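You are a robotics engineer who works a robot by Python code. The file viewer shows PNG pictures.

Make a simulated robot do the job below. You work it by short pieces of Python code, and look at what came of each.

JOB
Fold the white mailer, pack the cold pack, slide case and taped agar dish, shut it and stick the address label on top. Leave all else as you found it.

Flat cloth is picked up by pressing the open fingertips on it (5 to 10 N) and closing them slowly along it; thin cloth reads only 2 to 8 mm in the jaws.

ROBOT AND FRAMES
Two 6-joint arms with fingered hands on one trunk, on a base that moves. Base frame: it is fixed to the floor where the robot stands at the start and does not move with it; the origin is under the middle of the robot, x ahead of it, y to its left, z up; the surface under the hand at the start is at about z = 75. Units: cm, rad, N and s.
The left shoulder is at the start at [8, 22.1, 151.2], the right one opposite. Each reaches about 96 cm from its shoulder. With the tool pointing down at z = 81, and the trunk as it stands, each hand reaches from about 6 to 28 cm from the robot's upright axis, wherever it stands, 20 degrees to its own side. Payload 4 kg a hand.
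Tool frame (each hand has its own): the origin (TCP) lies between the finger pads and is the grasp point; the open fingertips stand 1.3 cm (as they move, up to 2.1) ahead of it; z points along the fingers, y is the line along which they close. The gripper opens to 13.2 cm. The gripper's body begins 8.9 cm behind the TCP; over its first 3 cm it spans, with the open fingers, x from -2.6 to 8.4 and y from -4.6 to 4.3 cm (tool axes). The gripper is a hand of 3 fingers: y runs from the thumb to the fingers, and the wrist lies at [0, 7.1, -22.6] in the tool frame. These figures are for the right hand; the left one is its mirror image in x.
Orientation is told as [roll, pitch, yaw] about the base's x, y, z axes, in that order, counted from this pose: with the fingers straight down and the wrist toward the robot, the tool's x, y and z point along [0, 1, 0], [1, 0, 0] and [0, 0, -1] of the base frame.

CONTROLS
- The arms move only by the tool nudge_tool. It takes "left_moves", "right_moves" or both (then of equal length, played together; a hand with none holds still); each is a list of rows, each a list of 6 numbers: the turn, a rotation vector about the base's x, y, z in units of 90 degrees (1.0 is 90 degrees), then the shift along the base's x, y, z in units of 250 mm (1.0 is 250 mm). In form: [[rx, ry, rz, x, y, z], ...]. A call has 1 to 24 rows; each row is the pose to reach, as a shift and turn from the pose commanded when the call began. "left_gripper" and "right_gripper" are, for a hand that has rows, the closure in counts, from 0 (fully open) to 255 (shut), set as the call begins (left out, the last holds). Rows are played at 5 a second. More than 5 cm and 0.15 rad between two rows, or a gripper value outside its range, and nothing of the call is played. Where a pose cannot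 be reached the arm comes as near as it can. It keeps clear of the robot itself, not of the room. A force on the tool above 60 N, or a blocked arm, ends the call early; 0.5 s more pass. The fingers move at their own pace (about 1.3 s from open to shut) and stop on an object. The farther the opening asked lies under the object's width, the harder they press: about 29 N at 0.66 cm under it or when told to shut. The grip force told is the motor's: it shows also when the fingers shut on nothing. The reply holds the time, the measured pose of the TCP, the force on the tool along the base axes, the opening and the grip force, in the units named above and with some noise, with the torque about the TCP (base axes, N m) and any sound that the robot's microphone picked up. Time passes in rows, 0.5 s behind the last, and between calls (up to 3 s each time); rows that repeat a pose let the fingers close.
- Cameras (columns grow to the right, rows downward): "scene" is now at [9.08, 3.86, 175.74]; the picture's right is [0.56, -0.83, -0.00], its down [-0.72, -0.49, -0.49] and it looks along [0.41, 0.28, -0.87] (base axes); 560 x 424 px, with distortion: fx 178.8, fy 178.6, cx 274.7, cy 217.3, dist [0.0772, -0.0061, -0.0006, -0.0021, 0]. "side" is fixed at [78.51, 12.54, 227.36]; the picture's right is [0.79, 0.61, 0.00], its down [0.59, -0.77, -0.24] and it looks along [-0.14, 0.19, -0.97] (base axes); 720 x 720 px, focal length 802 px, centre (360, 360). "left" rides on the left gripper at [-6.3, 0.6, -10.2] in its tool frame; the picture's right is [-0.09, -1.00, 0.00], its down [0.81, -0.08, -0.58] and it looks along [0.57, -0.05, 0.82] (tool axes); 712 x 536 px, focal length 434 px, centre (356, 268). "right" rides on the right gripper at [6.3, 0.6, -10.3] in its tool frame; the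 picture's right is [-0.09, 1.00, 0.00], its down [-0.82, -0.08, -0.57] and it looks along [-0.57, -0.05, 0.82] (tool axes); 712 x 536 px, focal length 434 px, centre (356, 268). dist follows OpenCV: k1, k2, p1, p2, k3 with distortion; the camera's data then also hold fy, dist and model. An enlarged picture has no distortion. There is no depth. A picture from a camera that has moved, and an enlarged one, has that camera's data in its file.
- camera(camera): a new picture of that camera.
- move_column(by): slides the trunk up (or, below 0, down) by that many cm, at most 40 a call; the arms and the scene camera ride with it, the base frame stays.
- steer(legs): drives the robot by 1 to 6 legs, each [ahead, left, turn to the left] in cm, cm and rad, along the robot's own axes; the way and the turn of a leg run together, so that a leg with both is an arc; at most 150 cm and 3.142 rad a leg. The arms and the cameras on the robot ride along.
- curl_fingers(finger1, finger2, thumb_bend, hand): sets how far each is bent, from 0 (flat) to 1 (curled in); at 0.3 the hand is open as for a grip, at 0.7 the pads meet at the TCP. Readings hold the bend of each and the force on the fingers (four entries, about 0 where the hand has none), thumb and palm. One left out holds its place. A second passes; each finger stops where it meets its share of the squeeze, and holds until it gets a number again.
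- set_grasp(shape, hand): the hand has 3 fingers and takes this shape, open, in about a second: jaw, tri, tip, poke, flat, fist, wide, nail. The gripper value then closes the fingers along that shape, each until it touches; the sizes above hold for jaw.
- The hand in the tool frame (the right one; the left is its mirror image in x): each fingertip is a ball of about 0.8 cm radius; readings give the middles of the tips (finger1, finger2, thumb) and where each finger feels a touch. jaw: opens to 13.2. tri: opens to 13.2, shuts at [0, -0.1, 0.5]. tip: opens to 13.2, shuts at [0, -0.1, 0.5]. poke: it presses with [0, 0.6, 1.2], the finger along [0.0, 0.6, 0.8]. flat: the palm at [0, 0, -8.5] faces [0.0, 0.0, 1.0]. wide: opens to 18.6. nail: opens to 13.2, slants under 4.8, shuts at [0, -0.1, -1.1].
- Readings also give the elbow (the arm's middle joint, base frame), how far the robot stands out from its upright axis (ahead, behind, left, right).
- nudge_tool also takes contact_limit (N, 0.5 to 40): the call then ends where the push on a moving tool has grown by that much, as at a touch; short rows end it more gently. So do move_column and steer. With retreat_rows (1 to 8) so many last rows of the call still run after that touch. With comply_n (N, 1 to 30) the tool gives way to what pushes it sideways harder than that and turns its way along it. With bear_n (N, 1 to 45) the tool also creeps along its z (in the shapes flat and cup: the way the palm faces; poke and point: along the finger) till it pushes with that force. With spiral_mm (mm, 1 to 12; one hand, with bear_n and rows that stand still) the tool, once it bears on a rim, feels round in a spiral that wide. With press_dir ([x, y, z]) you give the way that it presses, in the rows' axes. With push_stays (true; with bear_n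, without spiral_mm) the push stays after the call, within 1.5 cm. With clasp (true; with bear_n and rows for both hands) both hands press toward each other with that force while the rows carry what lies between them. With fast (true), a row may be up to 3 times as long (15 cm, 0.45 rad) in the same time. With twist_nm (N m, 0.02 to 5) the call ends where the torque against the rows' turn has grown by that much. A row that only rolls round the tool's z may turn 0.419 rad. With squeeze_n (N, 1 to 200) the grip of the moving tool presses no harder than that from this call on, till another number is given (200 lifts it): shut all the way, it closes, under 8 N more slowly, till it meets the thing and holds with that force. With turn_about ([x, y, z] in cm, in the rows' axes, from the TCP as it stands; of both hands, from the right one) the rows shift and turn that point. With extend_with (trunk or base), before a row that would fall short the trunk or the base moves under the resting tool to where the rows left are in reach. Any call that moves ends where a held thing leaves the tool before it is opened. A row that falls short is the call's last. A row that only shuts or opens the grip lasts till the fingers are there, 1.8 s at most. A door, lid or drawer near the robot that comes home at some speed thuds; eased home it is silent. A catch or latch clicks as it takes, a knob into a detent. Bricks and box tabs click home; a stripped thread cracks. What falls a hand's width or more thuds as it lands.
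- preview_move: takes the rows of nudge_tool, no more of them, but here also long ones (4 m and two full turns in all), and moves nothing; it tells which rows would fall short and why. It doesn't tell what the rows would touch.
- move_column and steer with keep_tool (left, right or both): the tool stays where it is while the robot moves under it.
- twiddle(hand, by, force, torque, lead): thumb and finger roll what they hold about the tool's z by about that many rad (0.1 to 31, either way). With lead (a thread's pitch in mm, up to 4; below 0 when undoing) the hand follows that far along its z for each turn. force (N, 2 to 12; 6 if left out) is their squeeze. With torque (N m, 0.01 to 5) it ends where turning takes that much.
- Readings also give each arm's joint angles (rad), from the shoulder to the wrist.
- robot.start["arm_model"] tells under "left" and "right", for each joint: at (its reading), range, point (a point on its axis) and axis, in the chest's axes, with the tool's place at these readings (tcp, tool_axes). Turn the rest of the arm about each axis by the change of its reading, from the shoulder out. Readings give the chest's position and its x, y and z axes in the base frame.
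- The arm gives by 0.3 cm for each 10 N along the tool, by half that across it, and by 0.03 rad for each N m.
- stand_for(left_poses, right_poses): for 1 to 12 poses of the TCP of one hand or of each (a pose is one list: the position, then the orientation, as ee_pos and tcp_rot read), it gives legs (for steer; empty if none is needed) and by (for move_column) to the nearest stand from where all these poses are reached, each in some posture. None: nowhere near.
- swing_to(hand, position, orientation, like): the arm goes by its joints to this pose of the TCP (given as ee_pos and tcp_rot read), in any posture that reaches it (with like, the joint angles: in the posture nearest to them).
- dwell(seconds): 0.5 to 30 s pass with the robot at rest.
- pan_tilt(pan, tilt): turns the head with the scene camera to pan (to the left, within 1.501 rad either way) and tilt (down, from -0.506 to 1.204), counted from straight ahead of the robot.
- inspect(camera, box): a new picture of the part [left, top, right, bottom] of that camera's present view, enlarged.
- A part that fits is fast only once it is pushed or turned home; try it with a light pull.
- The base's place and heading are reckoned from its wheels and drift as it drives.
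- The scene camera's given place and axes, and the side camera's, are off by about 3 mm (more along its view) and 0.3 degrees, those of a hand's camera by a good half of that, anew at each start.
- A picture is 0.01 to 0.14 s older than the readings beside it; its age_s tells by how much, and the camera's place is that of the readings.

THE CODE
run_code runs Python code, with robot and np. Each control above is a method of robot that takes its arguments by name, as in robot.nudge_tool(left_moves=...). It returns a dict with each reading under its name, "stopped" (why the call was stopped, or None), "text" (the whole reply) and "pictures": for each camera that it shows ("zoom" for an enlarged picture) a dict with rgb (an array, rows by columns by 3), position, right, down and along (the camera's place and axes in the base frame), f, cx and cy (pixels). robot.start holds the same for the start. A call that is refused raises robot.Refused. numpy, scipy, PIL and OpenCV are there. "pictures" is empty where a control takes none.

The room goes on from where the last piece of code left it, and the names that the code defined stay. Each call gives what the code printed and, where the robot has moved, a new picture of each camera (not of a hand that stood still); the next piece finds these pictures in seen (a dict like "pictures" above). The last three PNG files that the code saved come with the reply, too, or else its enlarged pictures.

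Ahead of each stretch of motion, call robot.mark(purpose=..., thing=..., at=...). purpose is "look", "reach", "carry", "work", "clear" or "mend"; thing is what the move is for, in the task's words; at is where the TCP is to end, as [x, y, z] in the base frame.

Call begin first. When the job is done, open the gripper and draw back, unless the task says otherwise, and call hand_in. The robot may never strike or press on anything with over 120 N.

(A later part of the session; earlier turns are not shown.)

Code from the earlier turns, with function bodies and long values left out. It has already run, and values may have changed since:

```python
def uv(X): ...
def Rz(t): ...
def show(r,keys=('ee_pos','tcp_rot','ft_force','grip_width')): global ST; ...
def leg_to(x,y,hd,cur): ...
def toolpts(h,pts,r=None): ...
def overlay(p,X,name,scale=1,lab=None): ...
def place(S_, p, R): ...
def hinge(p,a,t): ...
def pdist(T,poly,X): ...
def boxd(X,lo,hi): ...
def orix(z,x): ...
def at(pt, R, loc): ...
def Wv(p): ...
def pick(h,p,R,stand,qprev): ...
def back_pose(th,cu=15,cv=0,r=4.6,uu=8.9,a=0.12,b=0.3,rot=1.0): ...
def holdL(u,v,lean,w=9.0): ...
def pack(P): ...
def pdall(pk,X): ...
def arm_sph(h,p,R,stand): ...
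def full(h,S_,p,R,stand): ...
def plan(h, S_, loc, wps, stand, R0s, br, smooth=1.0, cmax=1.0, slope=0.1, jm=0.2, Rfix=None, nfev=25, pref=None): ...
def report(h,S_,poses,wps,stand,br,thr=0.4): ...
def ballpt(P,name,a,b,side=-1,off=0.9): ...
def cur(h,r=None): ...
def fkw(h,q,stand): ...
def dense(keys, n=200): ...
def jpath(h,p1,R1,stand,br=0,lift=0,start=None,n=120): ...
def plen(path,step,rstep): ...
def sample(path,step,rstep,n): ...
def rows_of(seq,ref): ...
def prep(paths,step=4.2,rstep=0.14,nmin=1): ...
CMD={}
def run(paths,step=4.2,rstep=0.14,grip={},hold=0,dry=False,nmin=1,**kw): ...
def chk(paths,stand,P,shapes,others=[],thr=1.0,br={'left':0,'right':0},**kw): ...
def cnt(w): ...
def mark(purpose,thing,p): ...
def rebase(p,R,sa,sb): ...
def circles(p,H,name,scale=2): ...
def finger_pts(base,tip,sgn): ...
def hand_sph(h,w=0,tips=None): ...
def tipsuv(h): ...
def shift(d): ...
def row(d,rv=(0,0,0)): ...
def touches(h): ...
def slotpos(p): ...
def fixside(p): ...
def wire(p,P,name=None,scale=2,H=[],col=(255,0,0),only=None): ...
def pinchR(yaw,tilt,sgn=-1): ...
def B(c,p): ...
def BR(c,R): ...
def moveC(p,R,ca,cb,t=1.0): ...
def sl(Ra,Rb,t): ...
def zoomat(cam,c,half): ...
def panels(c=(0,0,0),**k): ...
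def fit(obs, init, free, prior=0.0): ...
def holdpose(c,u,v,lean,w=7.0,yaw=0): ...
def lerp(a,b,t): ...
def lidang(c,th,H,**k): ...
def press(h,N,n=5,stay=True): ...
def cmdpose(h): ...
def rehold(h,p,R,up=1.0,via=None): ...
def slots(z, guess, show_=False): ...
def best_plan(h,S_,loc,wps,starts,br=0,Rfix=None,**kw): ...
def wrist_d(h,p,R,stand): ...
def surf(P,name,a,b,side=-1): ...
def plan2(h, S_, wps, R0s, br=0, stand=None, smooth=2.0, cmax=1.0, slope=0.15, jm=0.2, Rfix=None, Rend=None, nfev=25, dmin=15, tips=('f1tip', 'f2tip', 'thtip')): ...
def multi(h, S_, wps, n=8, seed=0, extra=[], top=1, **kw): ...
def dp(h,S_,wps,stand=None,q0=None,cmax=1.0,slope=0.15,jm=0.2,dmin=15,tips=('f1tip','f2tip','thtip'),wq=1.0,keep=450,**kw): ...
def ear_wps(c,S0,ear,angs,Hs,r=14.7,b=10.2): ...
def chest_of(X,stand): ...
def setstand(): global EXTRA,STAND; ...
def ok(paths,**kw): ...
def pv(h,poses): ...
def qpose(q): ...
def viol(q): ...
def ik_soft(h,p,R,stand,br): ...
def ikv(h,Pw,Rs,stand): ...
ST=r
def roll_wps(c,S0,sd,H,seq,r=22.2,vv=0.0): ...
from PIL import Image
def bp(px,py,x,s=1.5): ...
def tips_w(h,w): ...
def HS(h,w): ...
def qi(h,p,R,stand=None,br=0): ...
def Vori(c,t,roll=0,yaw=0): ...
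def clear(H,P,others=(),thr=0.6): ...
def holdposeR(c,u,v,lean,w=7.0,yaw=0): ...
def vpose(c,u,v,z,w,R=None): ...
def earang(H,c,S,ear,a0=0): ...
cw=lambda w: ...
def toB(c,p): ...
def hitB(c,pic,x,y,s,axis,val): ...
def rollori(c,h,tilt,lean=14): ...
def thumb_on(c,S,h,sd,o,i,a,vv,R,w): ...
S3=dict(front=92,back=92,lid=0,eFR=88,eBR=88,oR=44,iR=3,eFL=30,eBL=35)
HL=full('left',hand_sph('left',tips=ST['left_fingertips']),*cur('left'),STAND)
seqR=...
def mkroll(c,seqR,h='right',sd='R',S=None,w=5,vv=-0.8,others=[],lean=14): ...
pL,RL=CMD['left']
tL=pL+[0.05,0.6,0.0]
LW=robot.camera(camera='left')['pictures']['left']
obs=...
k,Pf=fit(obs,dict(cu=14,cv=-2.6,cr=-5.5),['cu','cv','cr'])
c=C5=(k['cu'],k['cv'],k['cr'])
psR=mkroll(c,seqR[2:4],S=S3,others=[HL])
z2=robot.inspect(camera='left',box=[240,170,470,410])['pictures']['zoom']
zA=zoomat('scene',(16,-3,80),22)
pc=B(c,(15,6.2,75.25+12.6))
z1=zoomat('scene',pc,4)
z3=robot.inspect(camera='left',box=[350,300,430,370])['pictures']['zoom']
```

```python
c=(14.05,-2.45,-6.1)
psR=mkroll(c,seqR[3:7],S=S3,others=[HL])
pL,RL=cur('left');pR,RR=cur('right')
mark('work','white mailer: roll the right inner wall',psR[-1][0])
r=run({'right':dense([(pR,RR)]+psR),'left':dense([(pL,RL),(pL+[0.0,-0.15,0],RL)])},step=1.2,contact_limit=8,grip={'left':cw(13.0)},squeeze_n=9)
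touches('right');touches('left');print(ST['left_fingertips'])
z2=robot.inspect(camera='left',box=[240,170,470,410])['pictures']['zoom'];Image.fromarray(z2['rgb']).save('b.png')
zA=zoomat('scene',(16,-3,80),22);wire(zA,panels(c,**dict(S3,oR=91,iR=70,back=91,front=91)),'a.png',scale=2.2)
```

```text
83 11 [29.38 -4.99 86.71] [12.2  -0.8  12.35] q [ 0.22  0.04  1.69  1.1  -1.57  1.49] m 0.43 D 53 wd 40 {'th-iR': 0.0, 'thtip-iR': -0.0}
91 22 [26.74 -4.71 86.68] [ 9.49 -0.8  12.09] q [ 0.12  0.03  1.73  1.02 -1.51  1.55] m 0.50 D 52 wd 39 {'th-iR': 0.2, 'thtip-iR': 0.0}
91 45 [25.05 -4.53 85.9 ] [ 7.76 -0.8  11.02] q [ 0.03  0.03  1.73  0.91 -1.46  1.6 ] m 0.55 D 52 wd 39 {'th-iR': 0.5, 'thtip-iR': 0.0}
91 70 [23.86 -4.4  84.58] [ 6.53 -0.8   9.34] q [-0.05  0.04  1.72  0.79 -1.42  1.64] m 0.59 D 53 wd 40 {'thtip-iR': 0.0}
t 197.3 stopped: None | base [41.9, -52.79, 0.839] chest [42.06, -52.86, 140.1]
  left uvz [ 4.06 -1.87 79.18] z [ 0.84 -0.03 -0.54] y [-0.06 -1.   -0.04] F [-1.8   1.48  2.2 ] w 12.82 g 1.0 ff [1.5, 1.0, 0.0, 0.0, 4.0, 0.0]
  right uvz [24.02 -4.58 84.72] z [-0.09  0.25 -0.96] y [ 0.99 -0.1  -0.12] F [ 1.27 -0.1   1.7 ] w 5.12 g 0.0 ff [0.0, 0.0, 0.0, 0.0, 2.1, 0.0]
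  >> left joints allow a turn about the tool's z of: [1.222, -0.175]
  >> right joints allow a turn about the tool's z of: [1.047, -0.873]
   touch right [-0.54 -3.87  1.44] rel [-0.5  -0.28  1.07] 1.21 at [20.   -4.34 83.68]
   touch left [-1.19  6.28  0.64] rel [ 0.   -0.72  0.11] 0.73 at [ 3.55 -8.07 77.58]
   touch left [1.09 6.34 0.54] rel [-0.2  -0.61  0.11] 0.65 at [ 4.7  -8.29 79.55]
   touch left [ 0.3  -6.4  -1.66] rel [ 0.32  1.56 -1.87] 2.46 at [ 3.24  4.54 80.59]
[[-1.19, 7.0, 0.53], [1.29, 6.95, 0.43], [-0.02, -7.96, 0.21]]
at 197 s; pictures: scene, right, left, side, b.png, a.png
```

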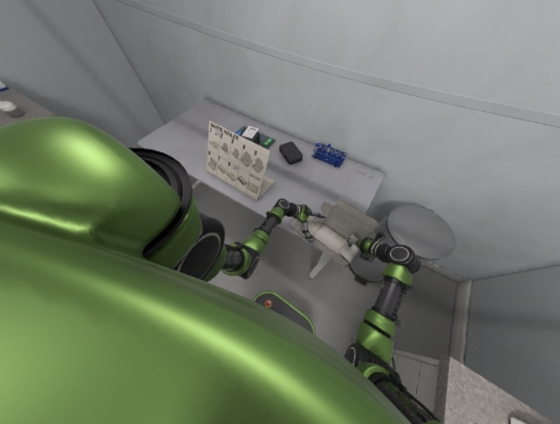

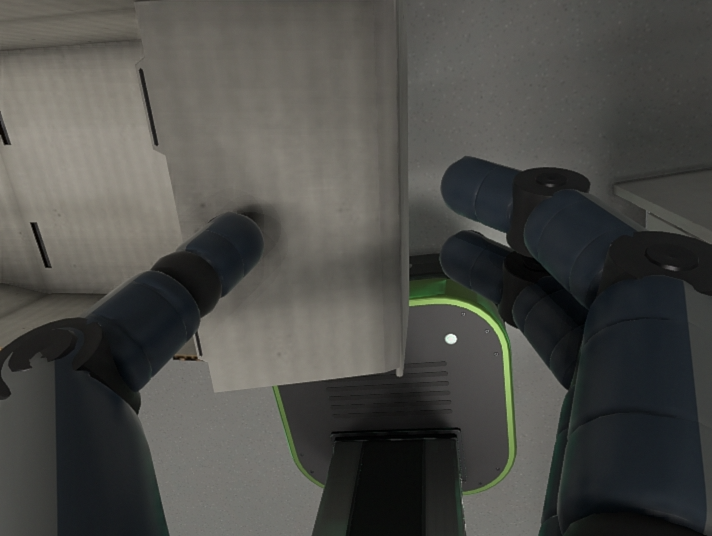

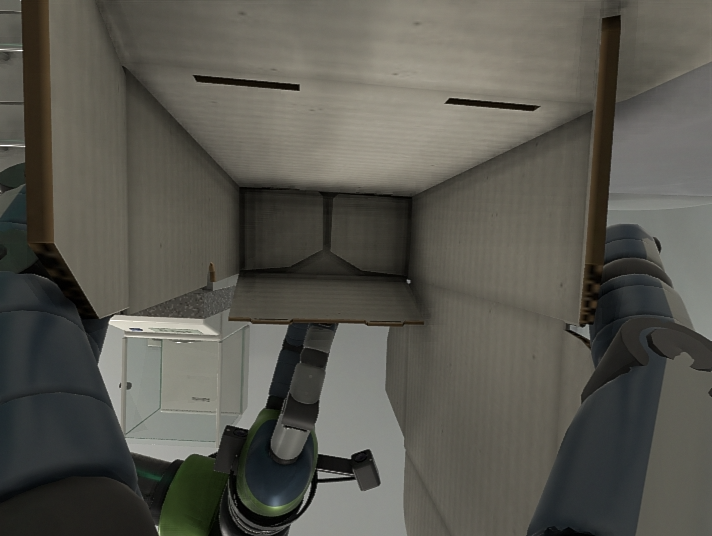

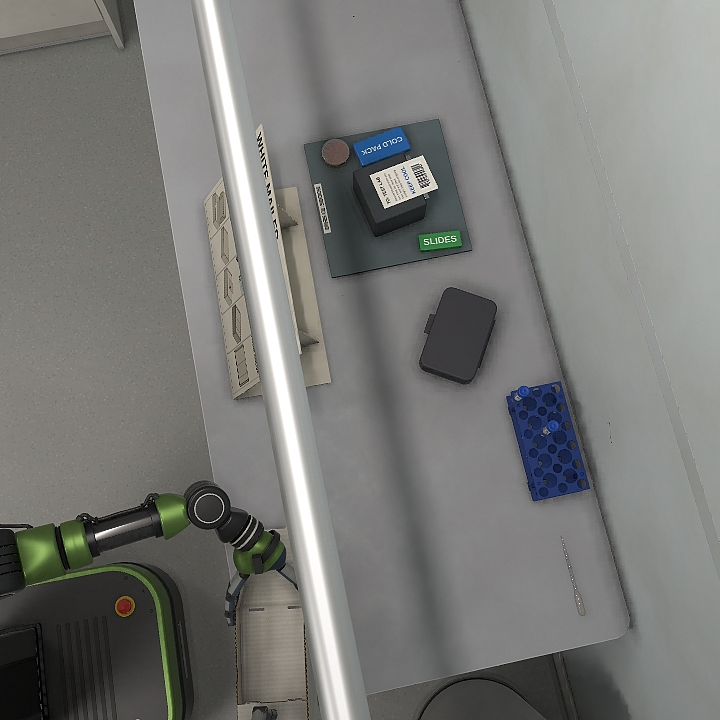

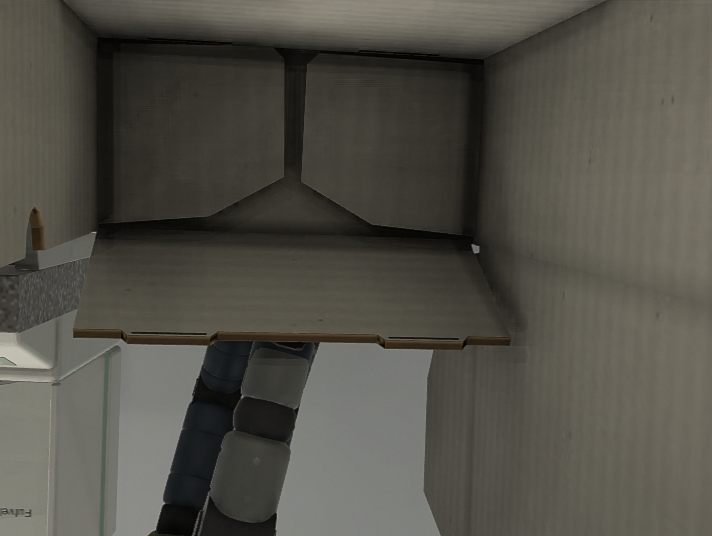

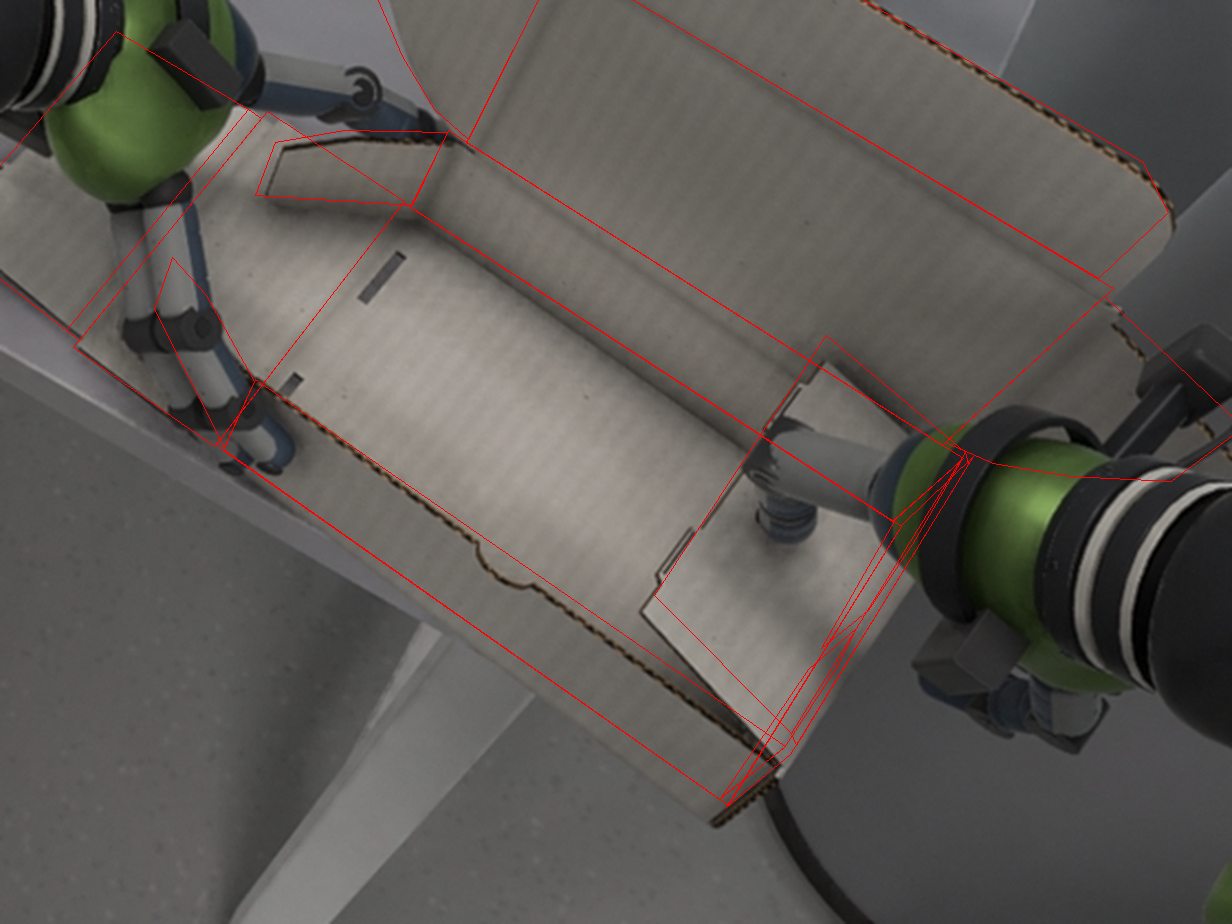

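```python
LW=robot.camera(camera='left')['pictures']['left']
obs=[(LW,1,'base',-10.15,-3.5,247,83),(LW,1,'base',-10.15,3.48,492,104),(z2,1,'base',10.35,-6.5,97,39),(z2,1,'base',10.35,6.5,484,60),(z2,1,'iR',24.4,-6.1,75,333),(z2,1,'iR',24.4,6.1,511,342),(zA,2.2,'iR',24.4,6.1,824,364),(zA,2.2,'iR',24.4,-6.1,643,610)]
k,Pf=fit(obs,dict(cu=14,cv=-2.6,cr=-6.5,oR=91,iR=70),['cu','cv','cr','iR'])
c=C5=(k['cu'],k['cv'],k['cr'])
psR=mkroll(c,seqR[7:],S=S3,others=[HL])
mark('work','white mailer: roll the right inner wall',psR[-1][0])
r=run({'right':dense([CMD['right']]+psR)},step=1.0,contact_limit=9,squeeze_n=200)
touches('right');touches('left');print(ST['left_fingertips'])
z2=robot.inspect(camera='left',box=[220,150,450,390])['pictures']['zoom'];Image.fromarray(z2['rgb']).save('b.png')
zA=zoomat('scene',(16,-3,80),22);wire(zA,panels(c,**dict(S3,oR=91,iR=148,back=91,front=91)),'a.png',scale=2.2)
```

```text
{'cu': 14.39, 'cv': -2.88, 'cr': -8.19, 'oR': 91.0, 'iR': 74.35} res [0.14 0.14 0.11 0.1  0.13 0.1  0.15 0.09]
91 95 [23.61 -5.12 82.98] [ 6.03 -0.8   7.44] q [-0.11  0.02  1.72  0.67 -1.36  1.7 ] m 0.65 D 53 wd 39 {'thtip-iR': -0.0}
91 120 [23.88 -5.16 81.26] [ 6.32 -0.8   5.6 ] q [-0.12  0.02  1.67  0.64 -1.33  1.68] m 0.68 D 54 wd 39 {'thtip-iR': -0.0}
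91 148 [24.91 -5.31 79.54] [ 7.35 -0.8   3.88] q [-0.1   0.02  1.63  0.66 -1.3   1.63] m 0.70 D 55 wd 39 {'thtip-iR': 0.0}
t 200.1 stopped: None | base [41.9, -52.79, 0.839] chest [42.04, -52.87, 140.1]
  left uvz [ 4.19 -1.78 79.31] z [ 0.84 -0.03 -0.55] y [-0.06 -1.   -0.03] F [-0.17 -0.41  0.9 ] w 12.74 g 0.7 ff [1.6, 1.4, 0.0, 0.0, 2.7, 0.1]
  right uvz [24.82 -5.6  79.86] z [ 0.03  0.24 -0.97] y [ 0.99 -0.14 -0.01] F [-1.96 -0.63  2.8 ] w 4.87 g 0.1 ff [0.0, 0.0, 0.0, 0.0, 2.8, 0.1]
  >> right joints allow a turn about the tool's z of: [1.047, -1.222]
   touch right [-0.06 -2.78  0.93] rel [-0.01  0.68  0.41] 0.79 at [22.09 -5.05 78.96]
   touch left [-1.12  6.39  0.63] rel [ 0.07 -0.61  0.1 ] 0.62 at [ 3.71 -8.1  77.8 ]
   touch left [1.3  6.45 0.49] rel [ 0.01 -0.5   0.06] 0.5 at [ 4.9  -8.31 79.91]
   touch left [ 0.18 -6.16 -1.68] rel [ 0.17  1.67 -1.98] 2.6 at [ 3.26  4.41 80.59]
[[-1.19, 7.0, 0.53], [1.29, 6.95, 0.43], [0.01, -7.83, 0.3]]
at 200 s; pictures: scene, right, side, b.png, a.png
```

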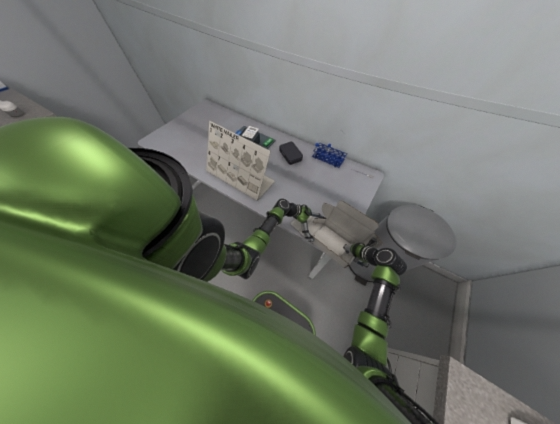

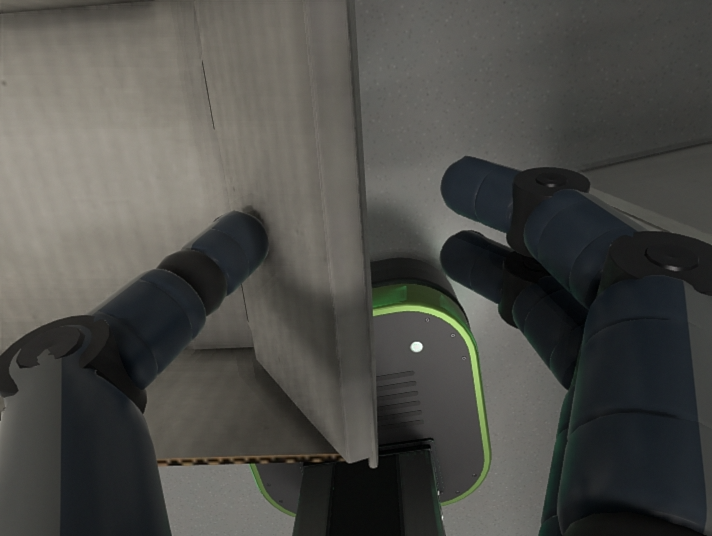

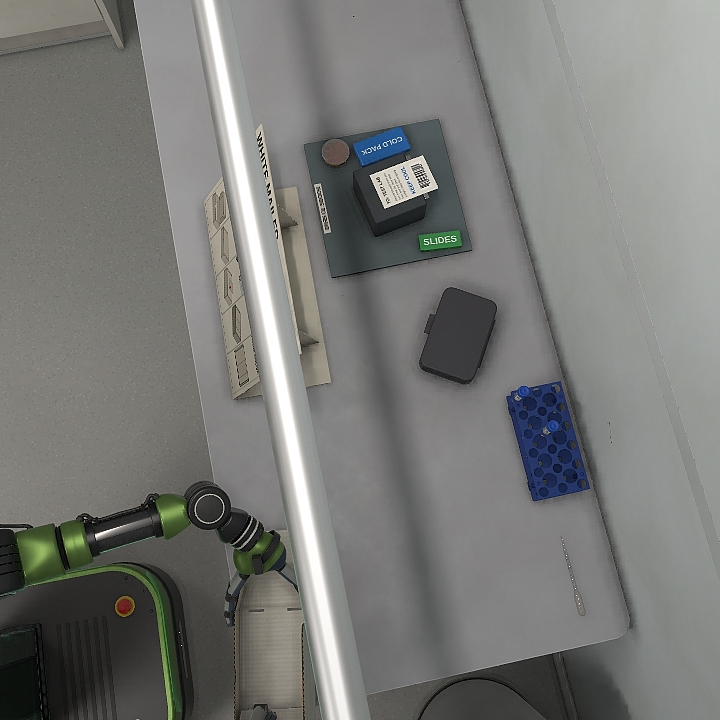

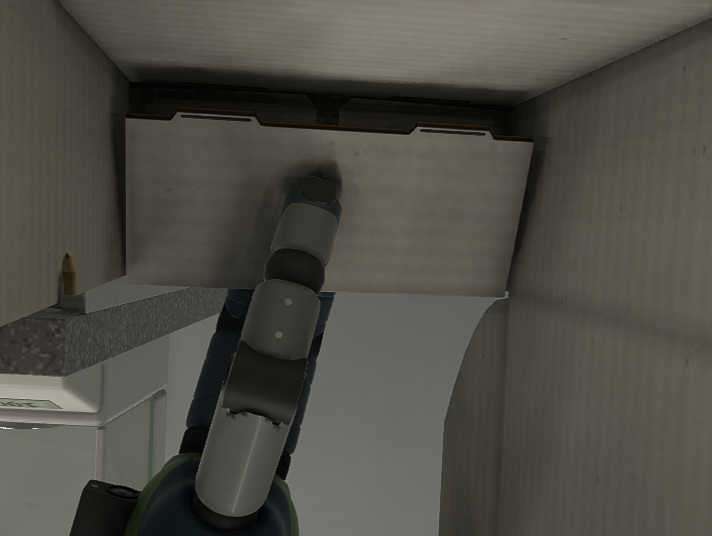

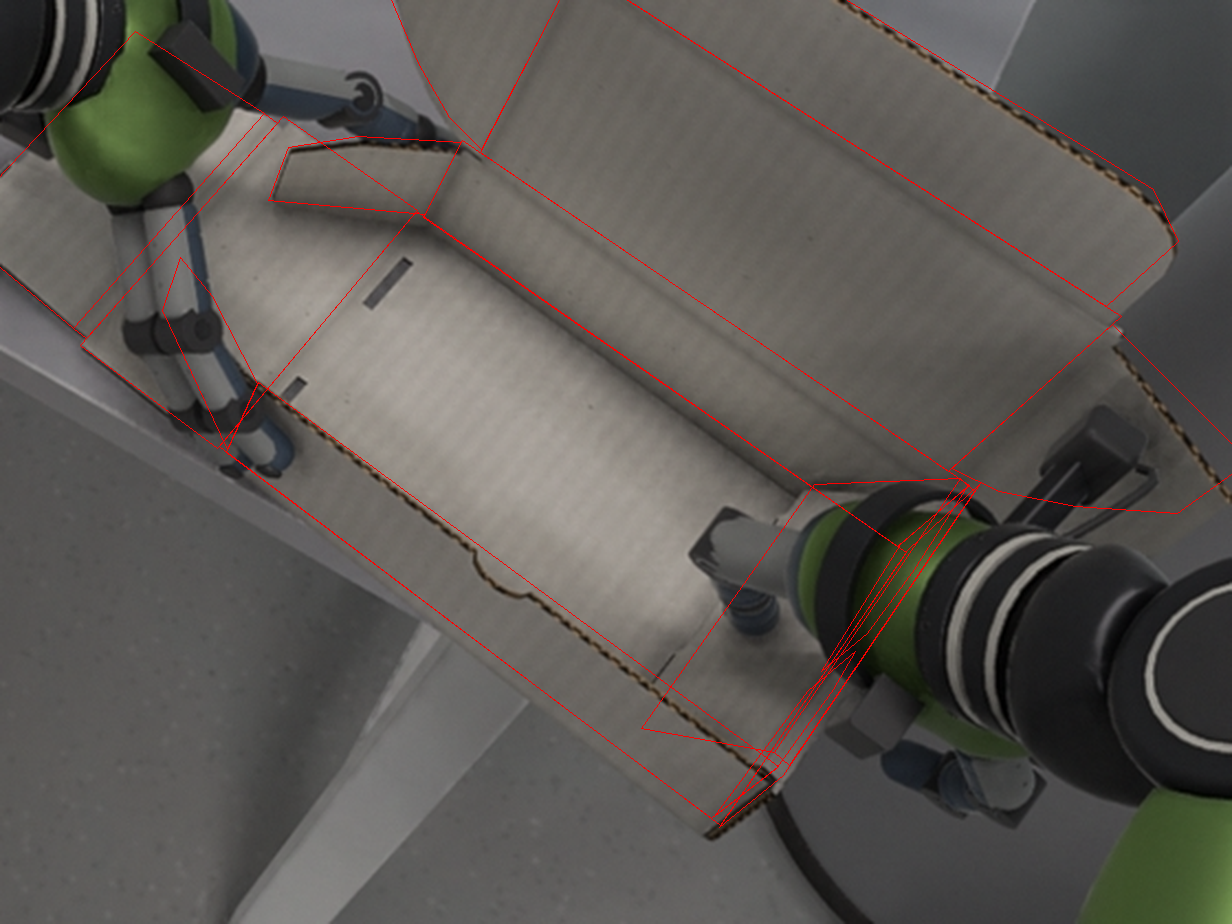

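```python
pR,RR=CMD['right'];tR=np.array([24.7,-5.55,78.5]);RR2=Rz(np.radians(-1))@RR
mark('work','white mailer: press the right inner wall home',tR)
r=run({'right':dense([(pR,RR),(tR,RR2)])},step=0.4,grip={'right':255},hold=4)
touches('right');touches('left');print(ST['right_fingertips'])
z2=robot.inspect(camera='left',box=[220,150,450,390])['pictures']['zoom'];Image.fromarray(z2['rgb']).save('b.png')
zA=zoomat('scene',(16,-3,80),22);Image.fromarray(zA['rgb']).resize((1120,848),Image.LANCZOS).save('a.png')
print(r['text'][-300:])
```

```text
t 202.3 stopped: None | base [41.9, -52.8, 0.839] chest [42.1, -52.83, 140.09]
  left uvz [ 4.08 -1.79 79.2 ] z [ 0.84 -0.03 -0.54] y [-0.06 -1.   -0.04] F [-3.21  1.59  0.  ] w 12.75 g 0.6 ff [1.3, 1.1, 0.0, 0.0, 4.3, 0.0]
  right uvz [24.95 -5.76 78.49] z [ 0.04  0.24 -0.97] y [ 0.99 -0.16  0.  ] F [ 3.36 -0.54 -1.6 ] w 1.82 g 29.1 ff [9.5, 8.8, 0.0, 0.0, 13.8, 0.1]
  >> right joints allow a turn about the tool's z of: [1.047, -1.396]
   touch right [ 1.19 -0.12  0.18] rel [ 0.01 -0.6  -0.05] 0.6 at [25.02 -4.56 78.6 ]
   touch right [-1.21 -0.05  0.22] rel [-0.09 -0.4   0.01] 0.41 at [24.72 -6.86 77.99]
   touch right [-0.04 -1.02 -0.01] rel [0.02 0.56 0.  ] 0.56 at [23.93 -5.64 78.49]
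   touch left [-1.12  6.35  0.65] rel [ 0.07 -0.65  0.12] 0.66 at [ 3.62 -8.07 77.68]
   touch left [1.22 6.33 0.49] rel [-0.07 -0.62  0.06] 0.63 at [ 4.75 -8.2  79.73]
   touch left [ 0.35 -6.26 -1.59] rel [ 0.34  1.71 -1.8 ] 2.51 at [ 3.33  4.49 80.59]
[[1.18, 0.48, 0.23], [-1.12, 0.35, 0.21], [-0.06, -1.58, -0.01]]
 [1.047, -1.396]
trunk travel left (down, up): [-65.3, 18.7]
robot x, y, heading: [41.9, -52.8, 0.839]
stands out: [65.0, 29.0, 34.3, 29.9]
chest position: [42.1, -52.83, 140.09]
chest axes: [[0.6664, 0.7456, -0.0022], [-0.7456, 0.6664, -0.0002], [0.0013, 0.0018, 1.0]]
head pan, tilt: [0.595, 1.054]
at 202 s; pictures: scene, right, side, b.png, a.png
```

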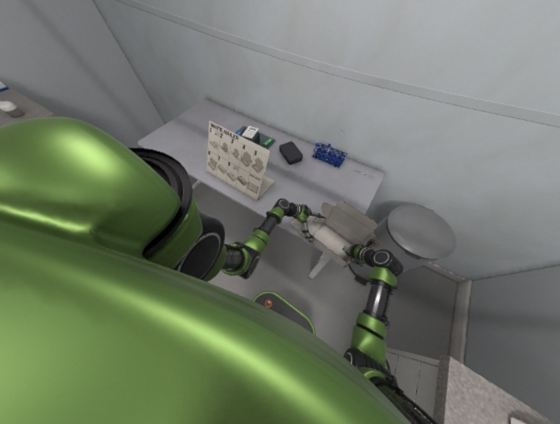

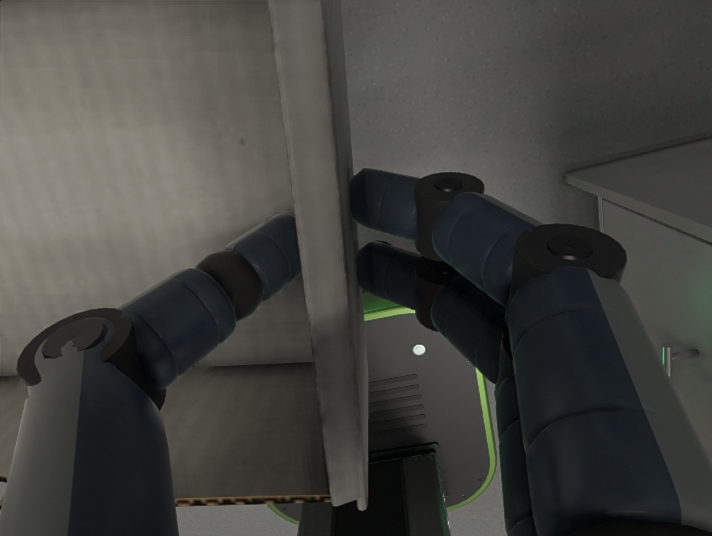

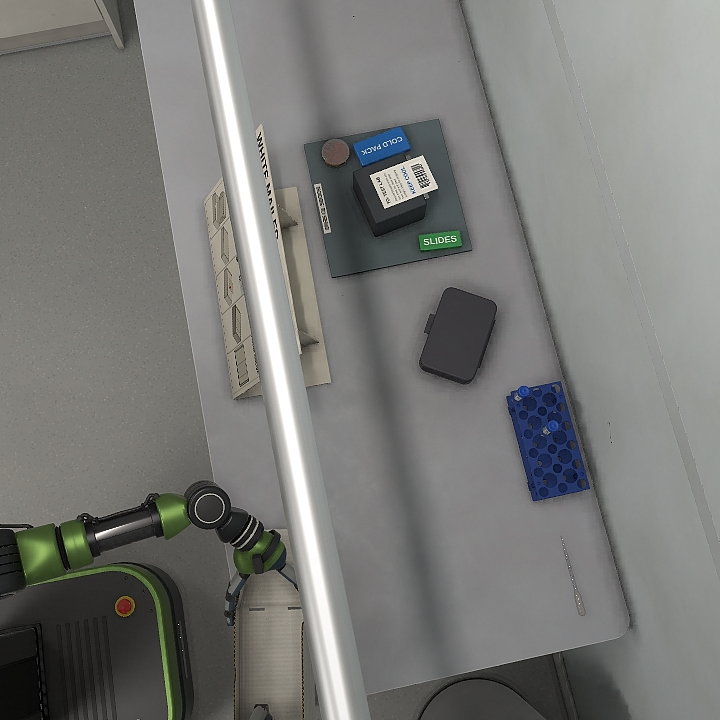

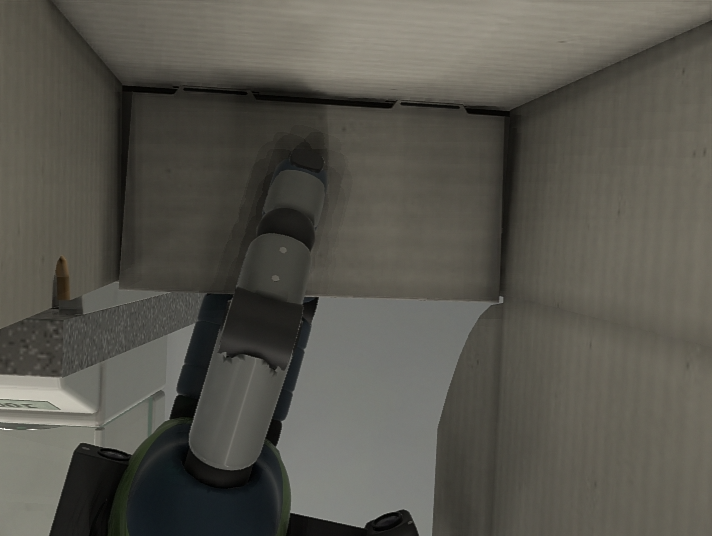

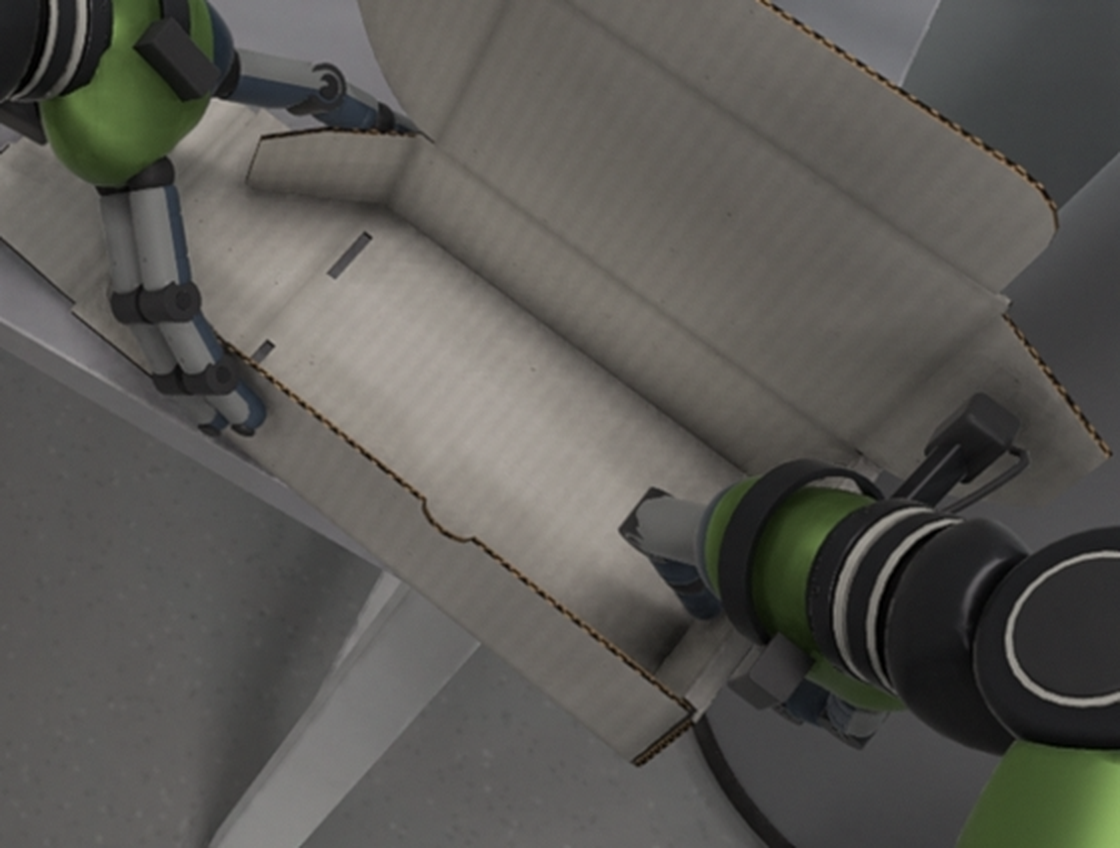

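```python
z2=robot.inspect(camera='left',box=[228,160,328,215])['pictures']['zoom'];Image.fromarray(np.clip(z2['rgb'].astype(float)*2.2,0,255).astype(np.uint8)).resize((1246,938)).save('a.png')
z3=robot.inspect(camera='left',box=[318,165,418,220])['pictures']['zoom'];Image.fromarray(np.clip(z3['rgb'].astype(float)*2.2,0,255).astype(np.uint8)).resize((1246,938)).save('b.png')
z4=robot.inspect(camera='right',box=[270,400,420,530])['pictures']['zoom'];Image.fromarray(np.clip(z4['rgb'].astype(float)*1.6,0,255).astype(np.uint8)).save('c.png')
```

```text
at 202 s; pictures: a.png, b.png, c.png
```

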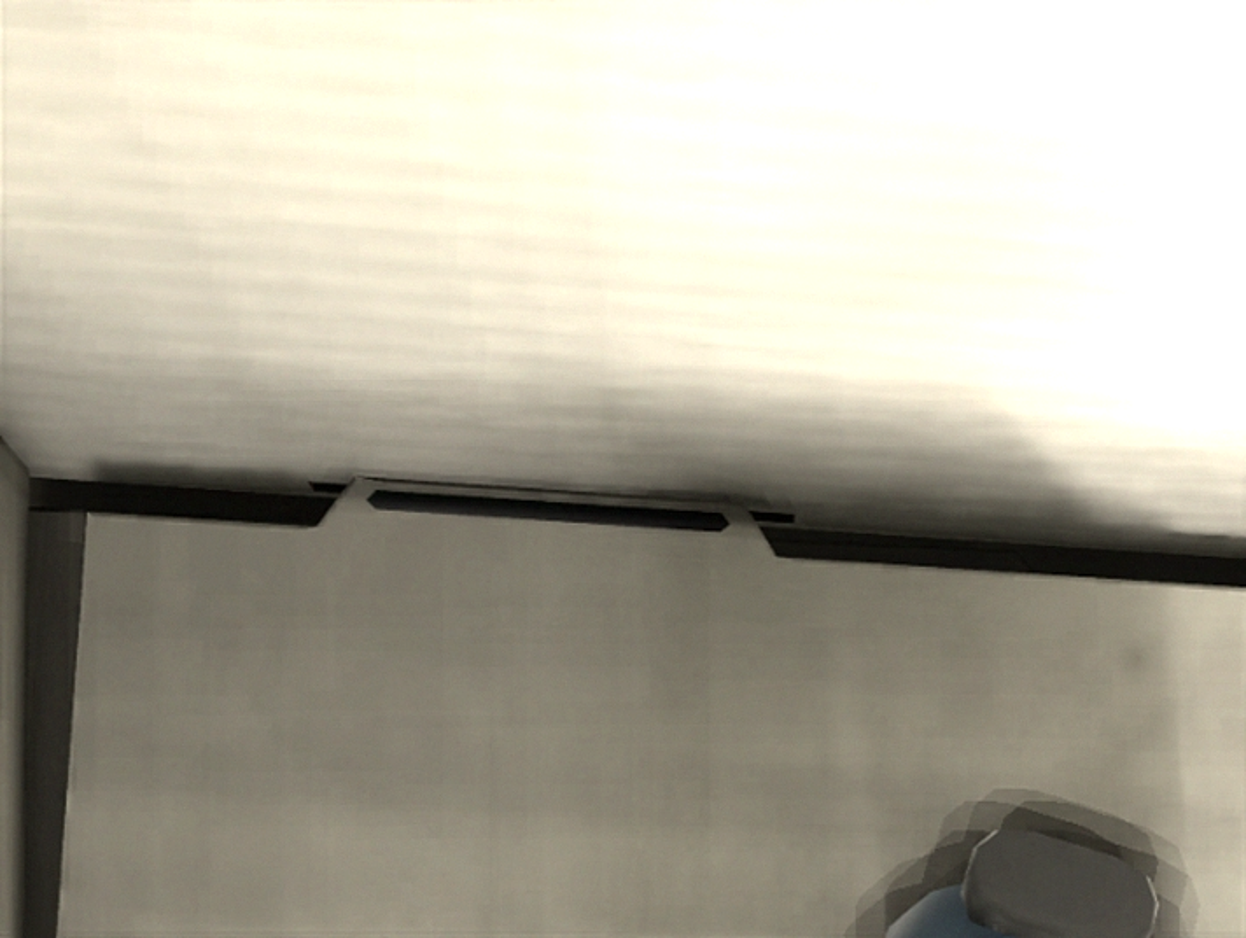

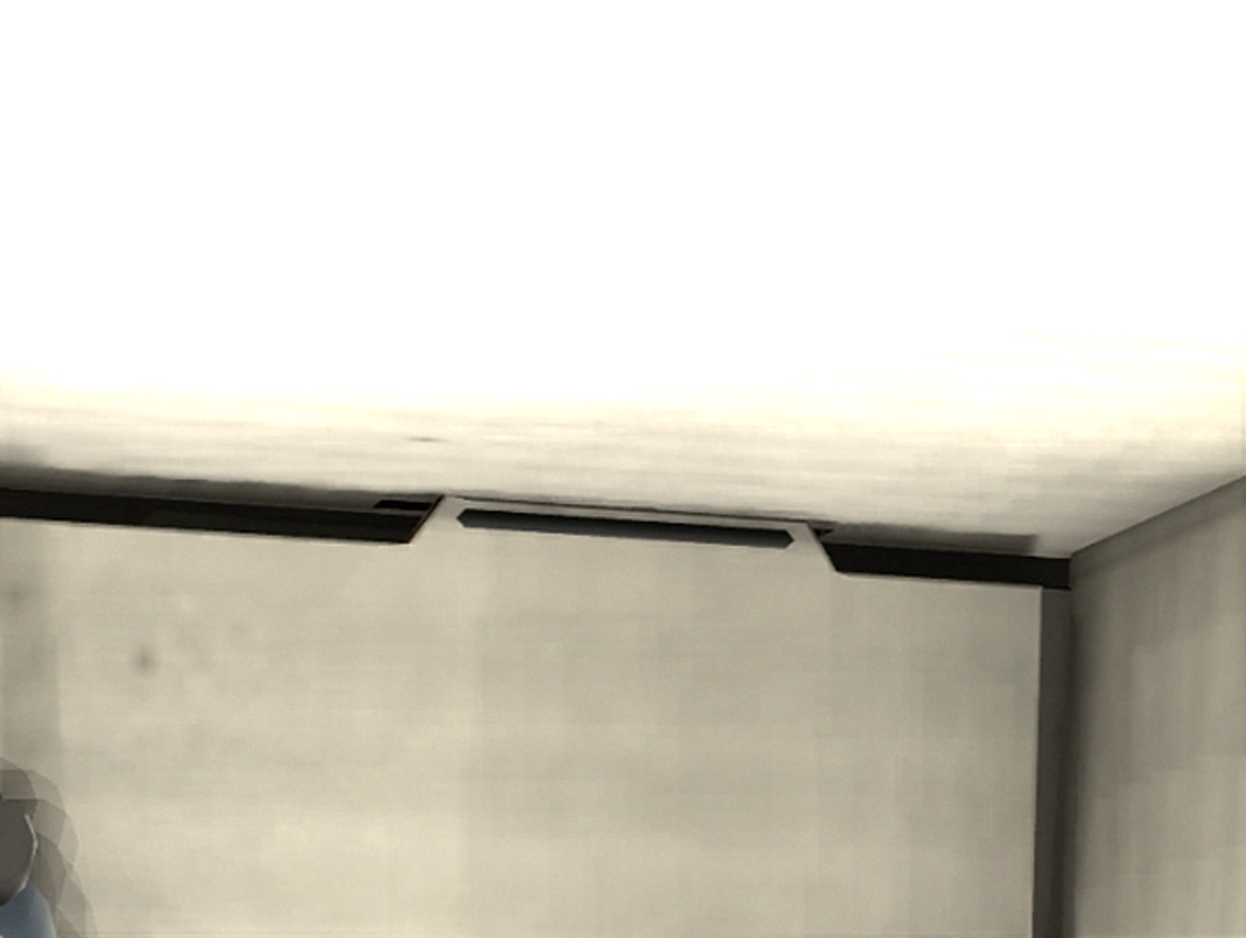

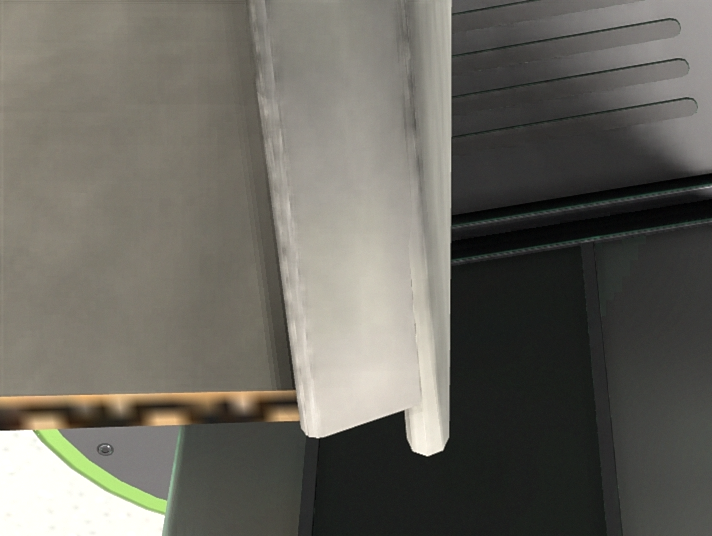

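```python
LW=robot.camera(camera='left')['pictures']['left'];RW=robot.camera(camera='right')['pictures']['right']
obs=[(LW,1,'base',-10.15,-3.5,246,83),(LW,1,'base',-10.15,3.48,490,104),(z2,1.75,'base',10.15,-3.5,552,503),(z3,1.75,'base',10.15,3.48,604,518)]
Image.fromarray(LW['rgb']).save('c.png')
k,Pf=fit(obs,dict(cu=14.3,cv=-3,cr=-9.5),['cu','cv','cr']);c=(k['cu'],k['cv'],k['cr'])
for n,xy,v_ in (('strip inner corner',(312,437),-6.4),('strip outer corner',(418,408),-6.4),('outer top',(430,456),-6.8),('outer top R',(449,448),-6.8),('front wall top',(150,410),-6.6)):
    print(n,hitB(c,z4,*xy,1,1,v_))
print('R tips',np.array([toB(c,t) for t in tipsuv('right')]), 'cam',toB(c,uv(RW['position'])),'Lcam',toB(c,uv(LW['position'])))
for n,zz,xy in (('tabF l',z2,(357,477)),('tabF root',z2,(320,525)),('slot near',z2,(310,483)),('slot far',z2,(315,491)),('ear bottom',z2,(60,511)),('base far',z2,(60,480))):
    print(n,hitB(c,zz,*xy,1.75,0,10.0))
zs=zoomat('scene',B(c,(9,1,76)),7);Image.fromarray(np.clip(zs['rgb'].astype(float)*1.3,0,255).astype(np.uint8)).resize((1120,848),Image.LANCZOS).save('a.png')
Image.fromarray(np.clip(RW['rgb'].astype(float)*1.5,0,255).astype(np.uint8)).resize((1424,1072),Image.LANCZOS).save('b.png')
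```

```text
{'cu': 14.0, 'cv': -3.14, 'cr': -9.51} res [0.09 0.15 0.04 0.07]
strip inner corner [10.31 -6.4   6.7 ]
strip outer corner [10.95 -6.4   6.53]
outer top [11.   -6.8   6.54]
outer top R [11.11 -6.8   6.49]
front wall top [ 9.24 -6.6   6.28]
R tips [[11.71  0.43  3.3 ]
 [11.59 -1.81  2.77]
 [ 9.65 -0.85  3.23]] cam [11.78  2.92 14.59] Lcam [-22.02  -2.14   4.31]
tabF l [10.   -4.57  0.03]
tabF root [10.   -4.77  0.32]
slot near [10.   -4.84  0.08]
slot far [10.   -4.81  0.12]
ear bottom [10.   -6.22  0.33]
base far [10.   -6.23  0.15]
at 202 s; pictures: c.png, a.png, b.png
```

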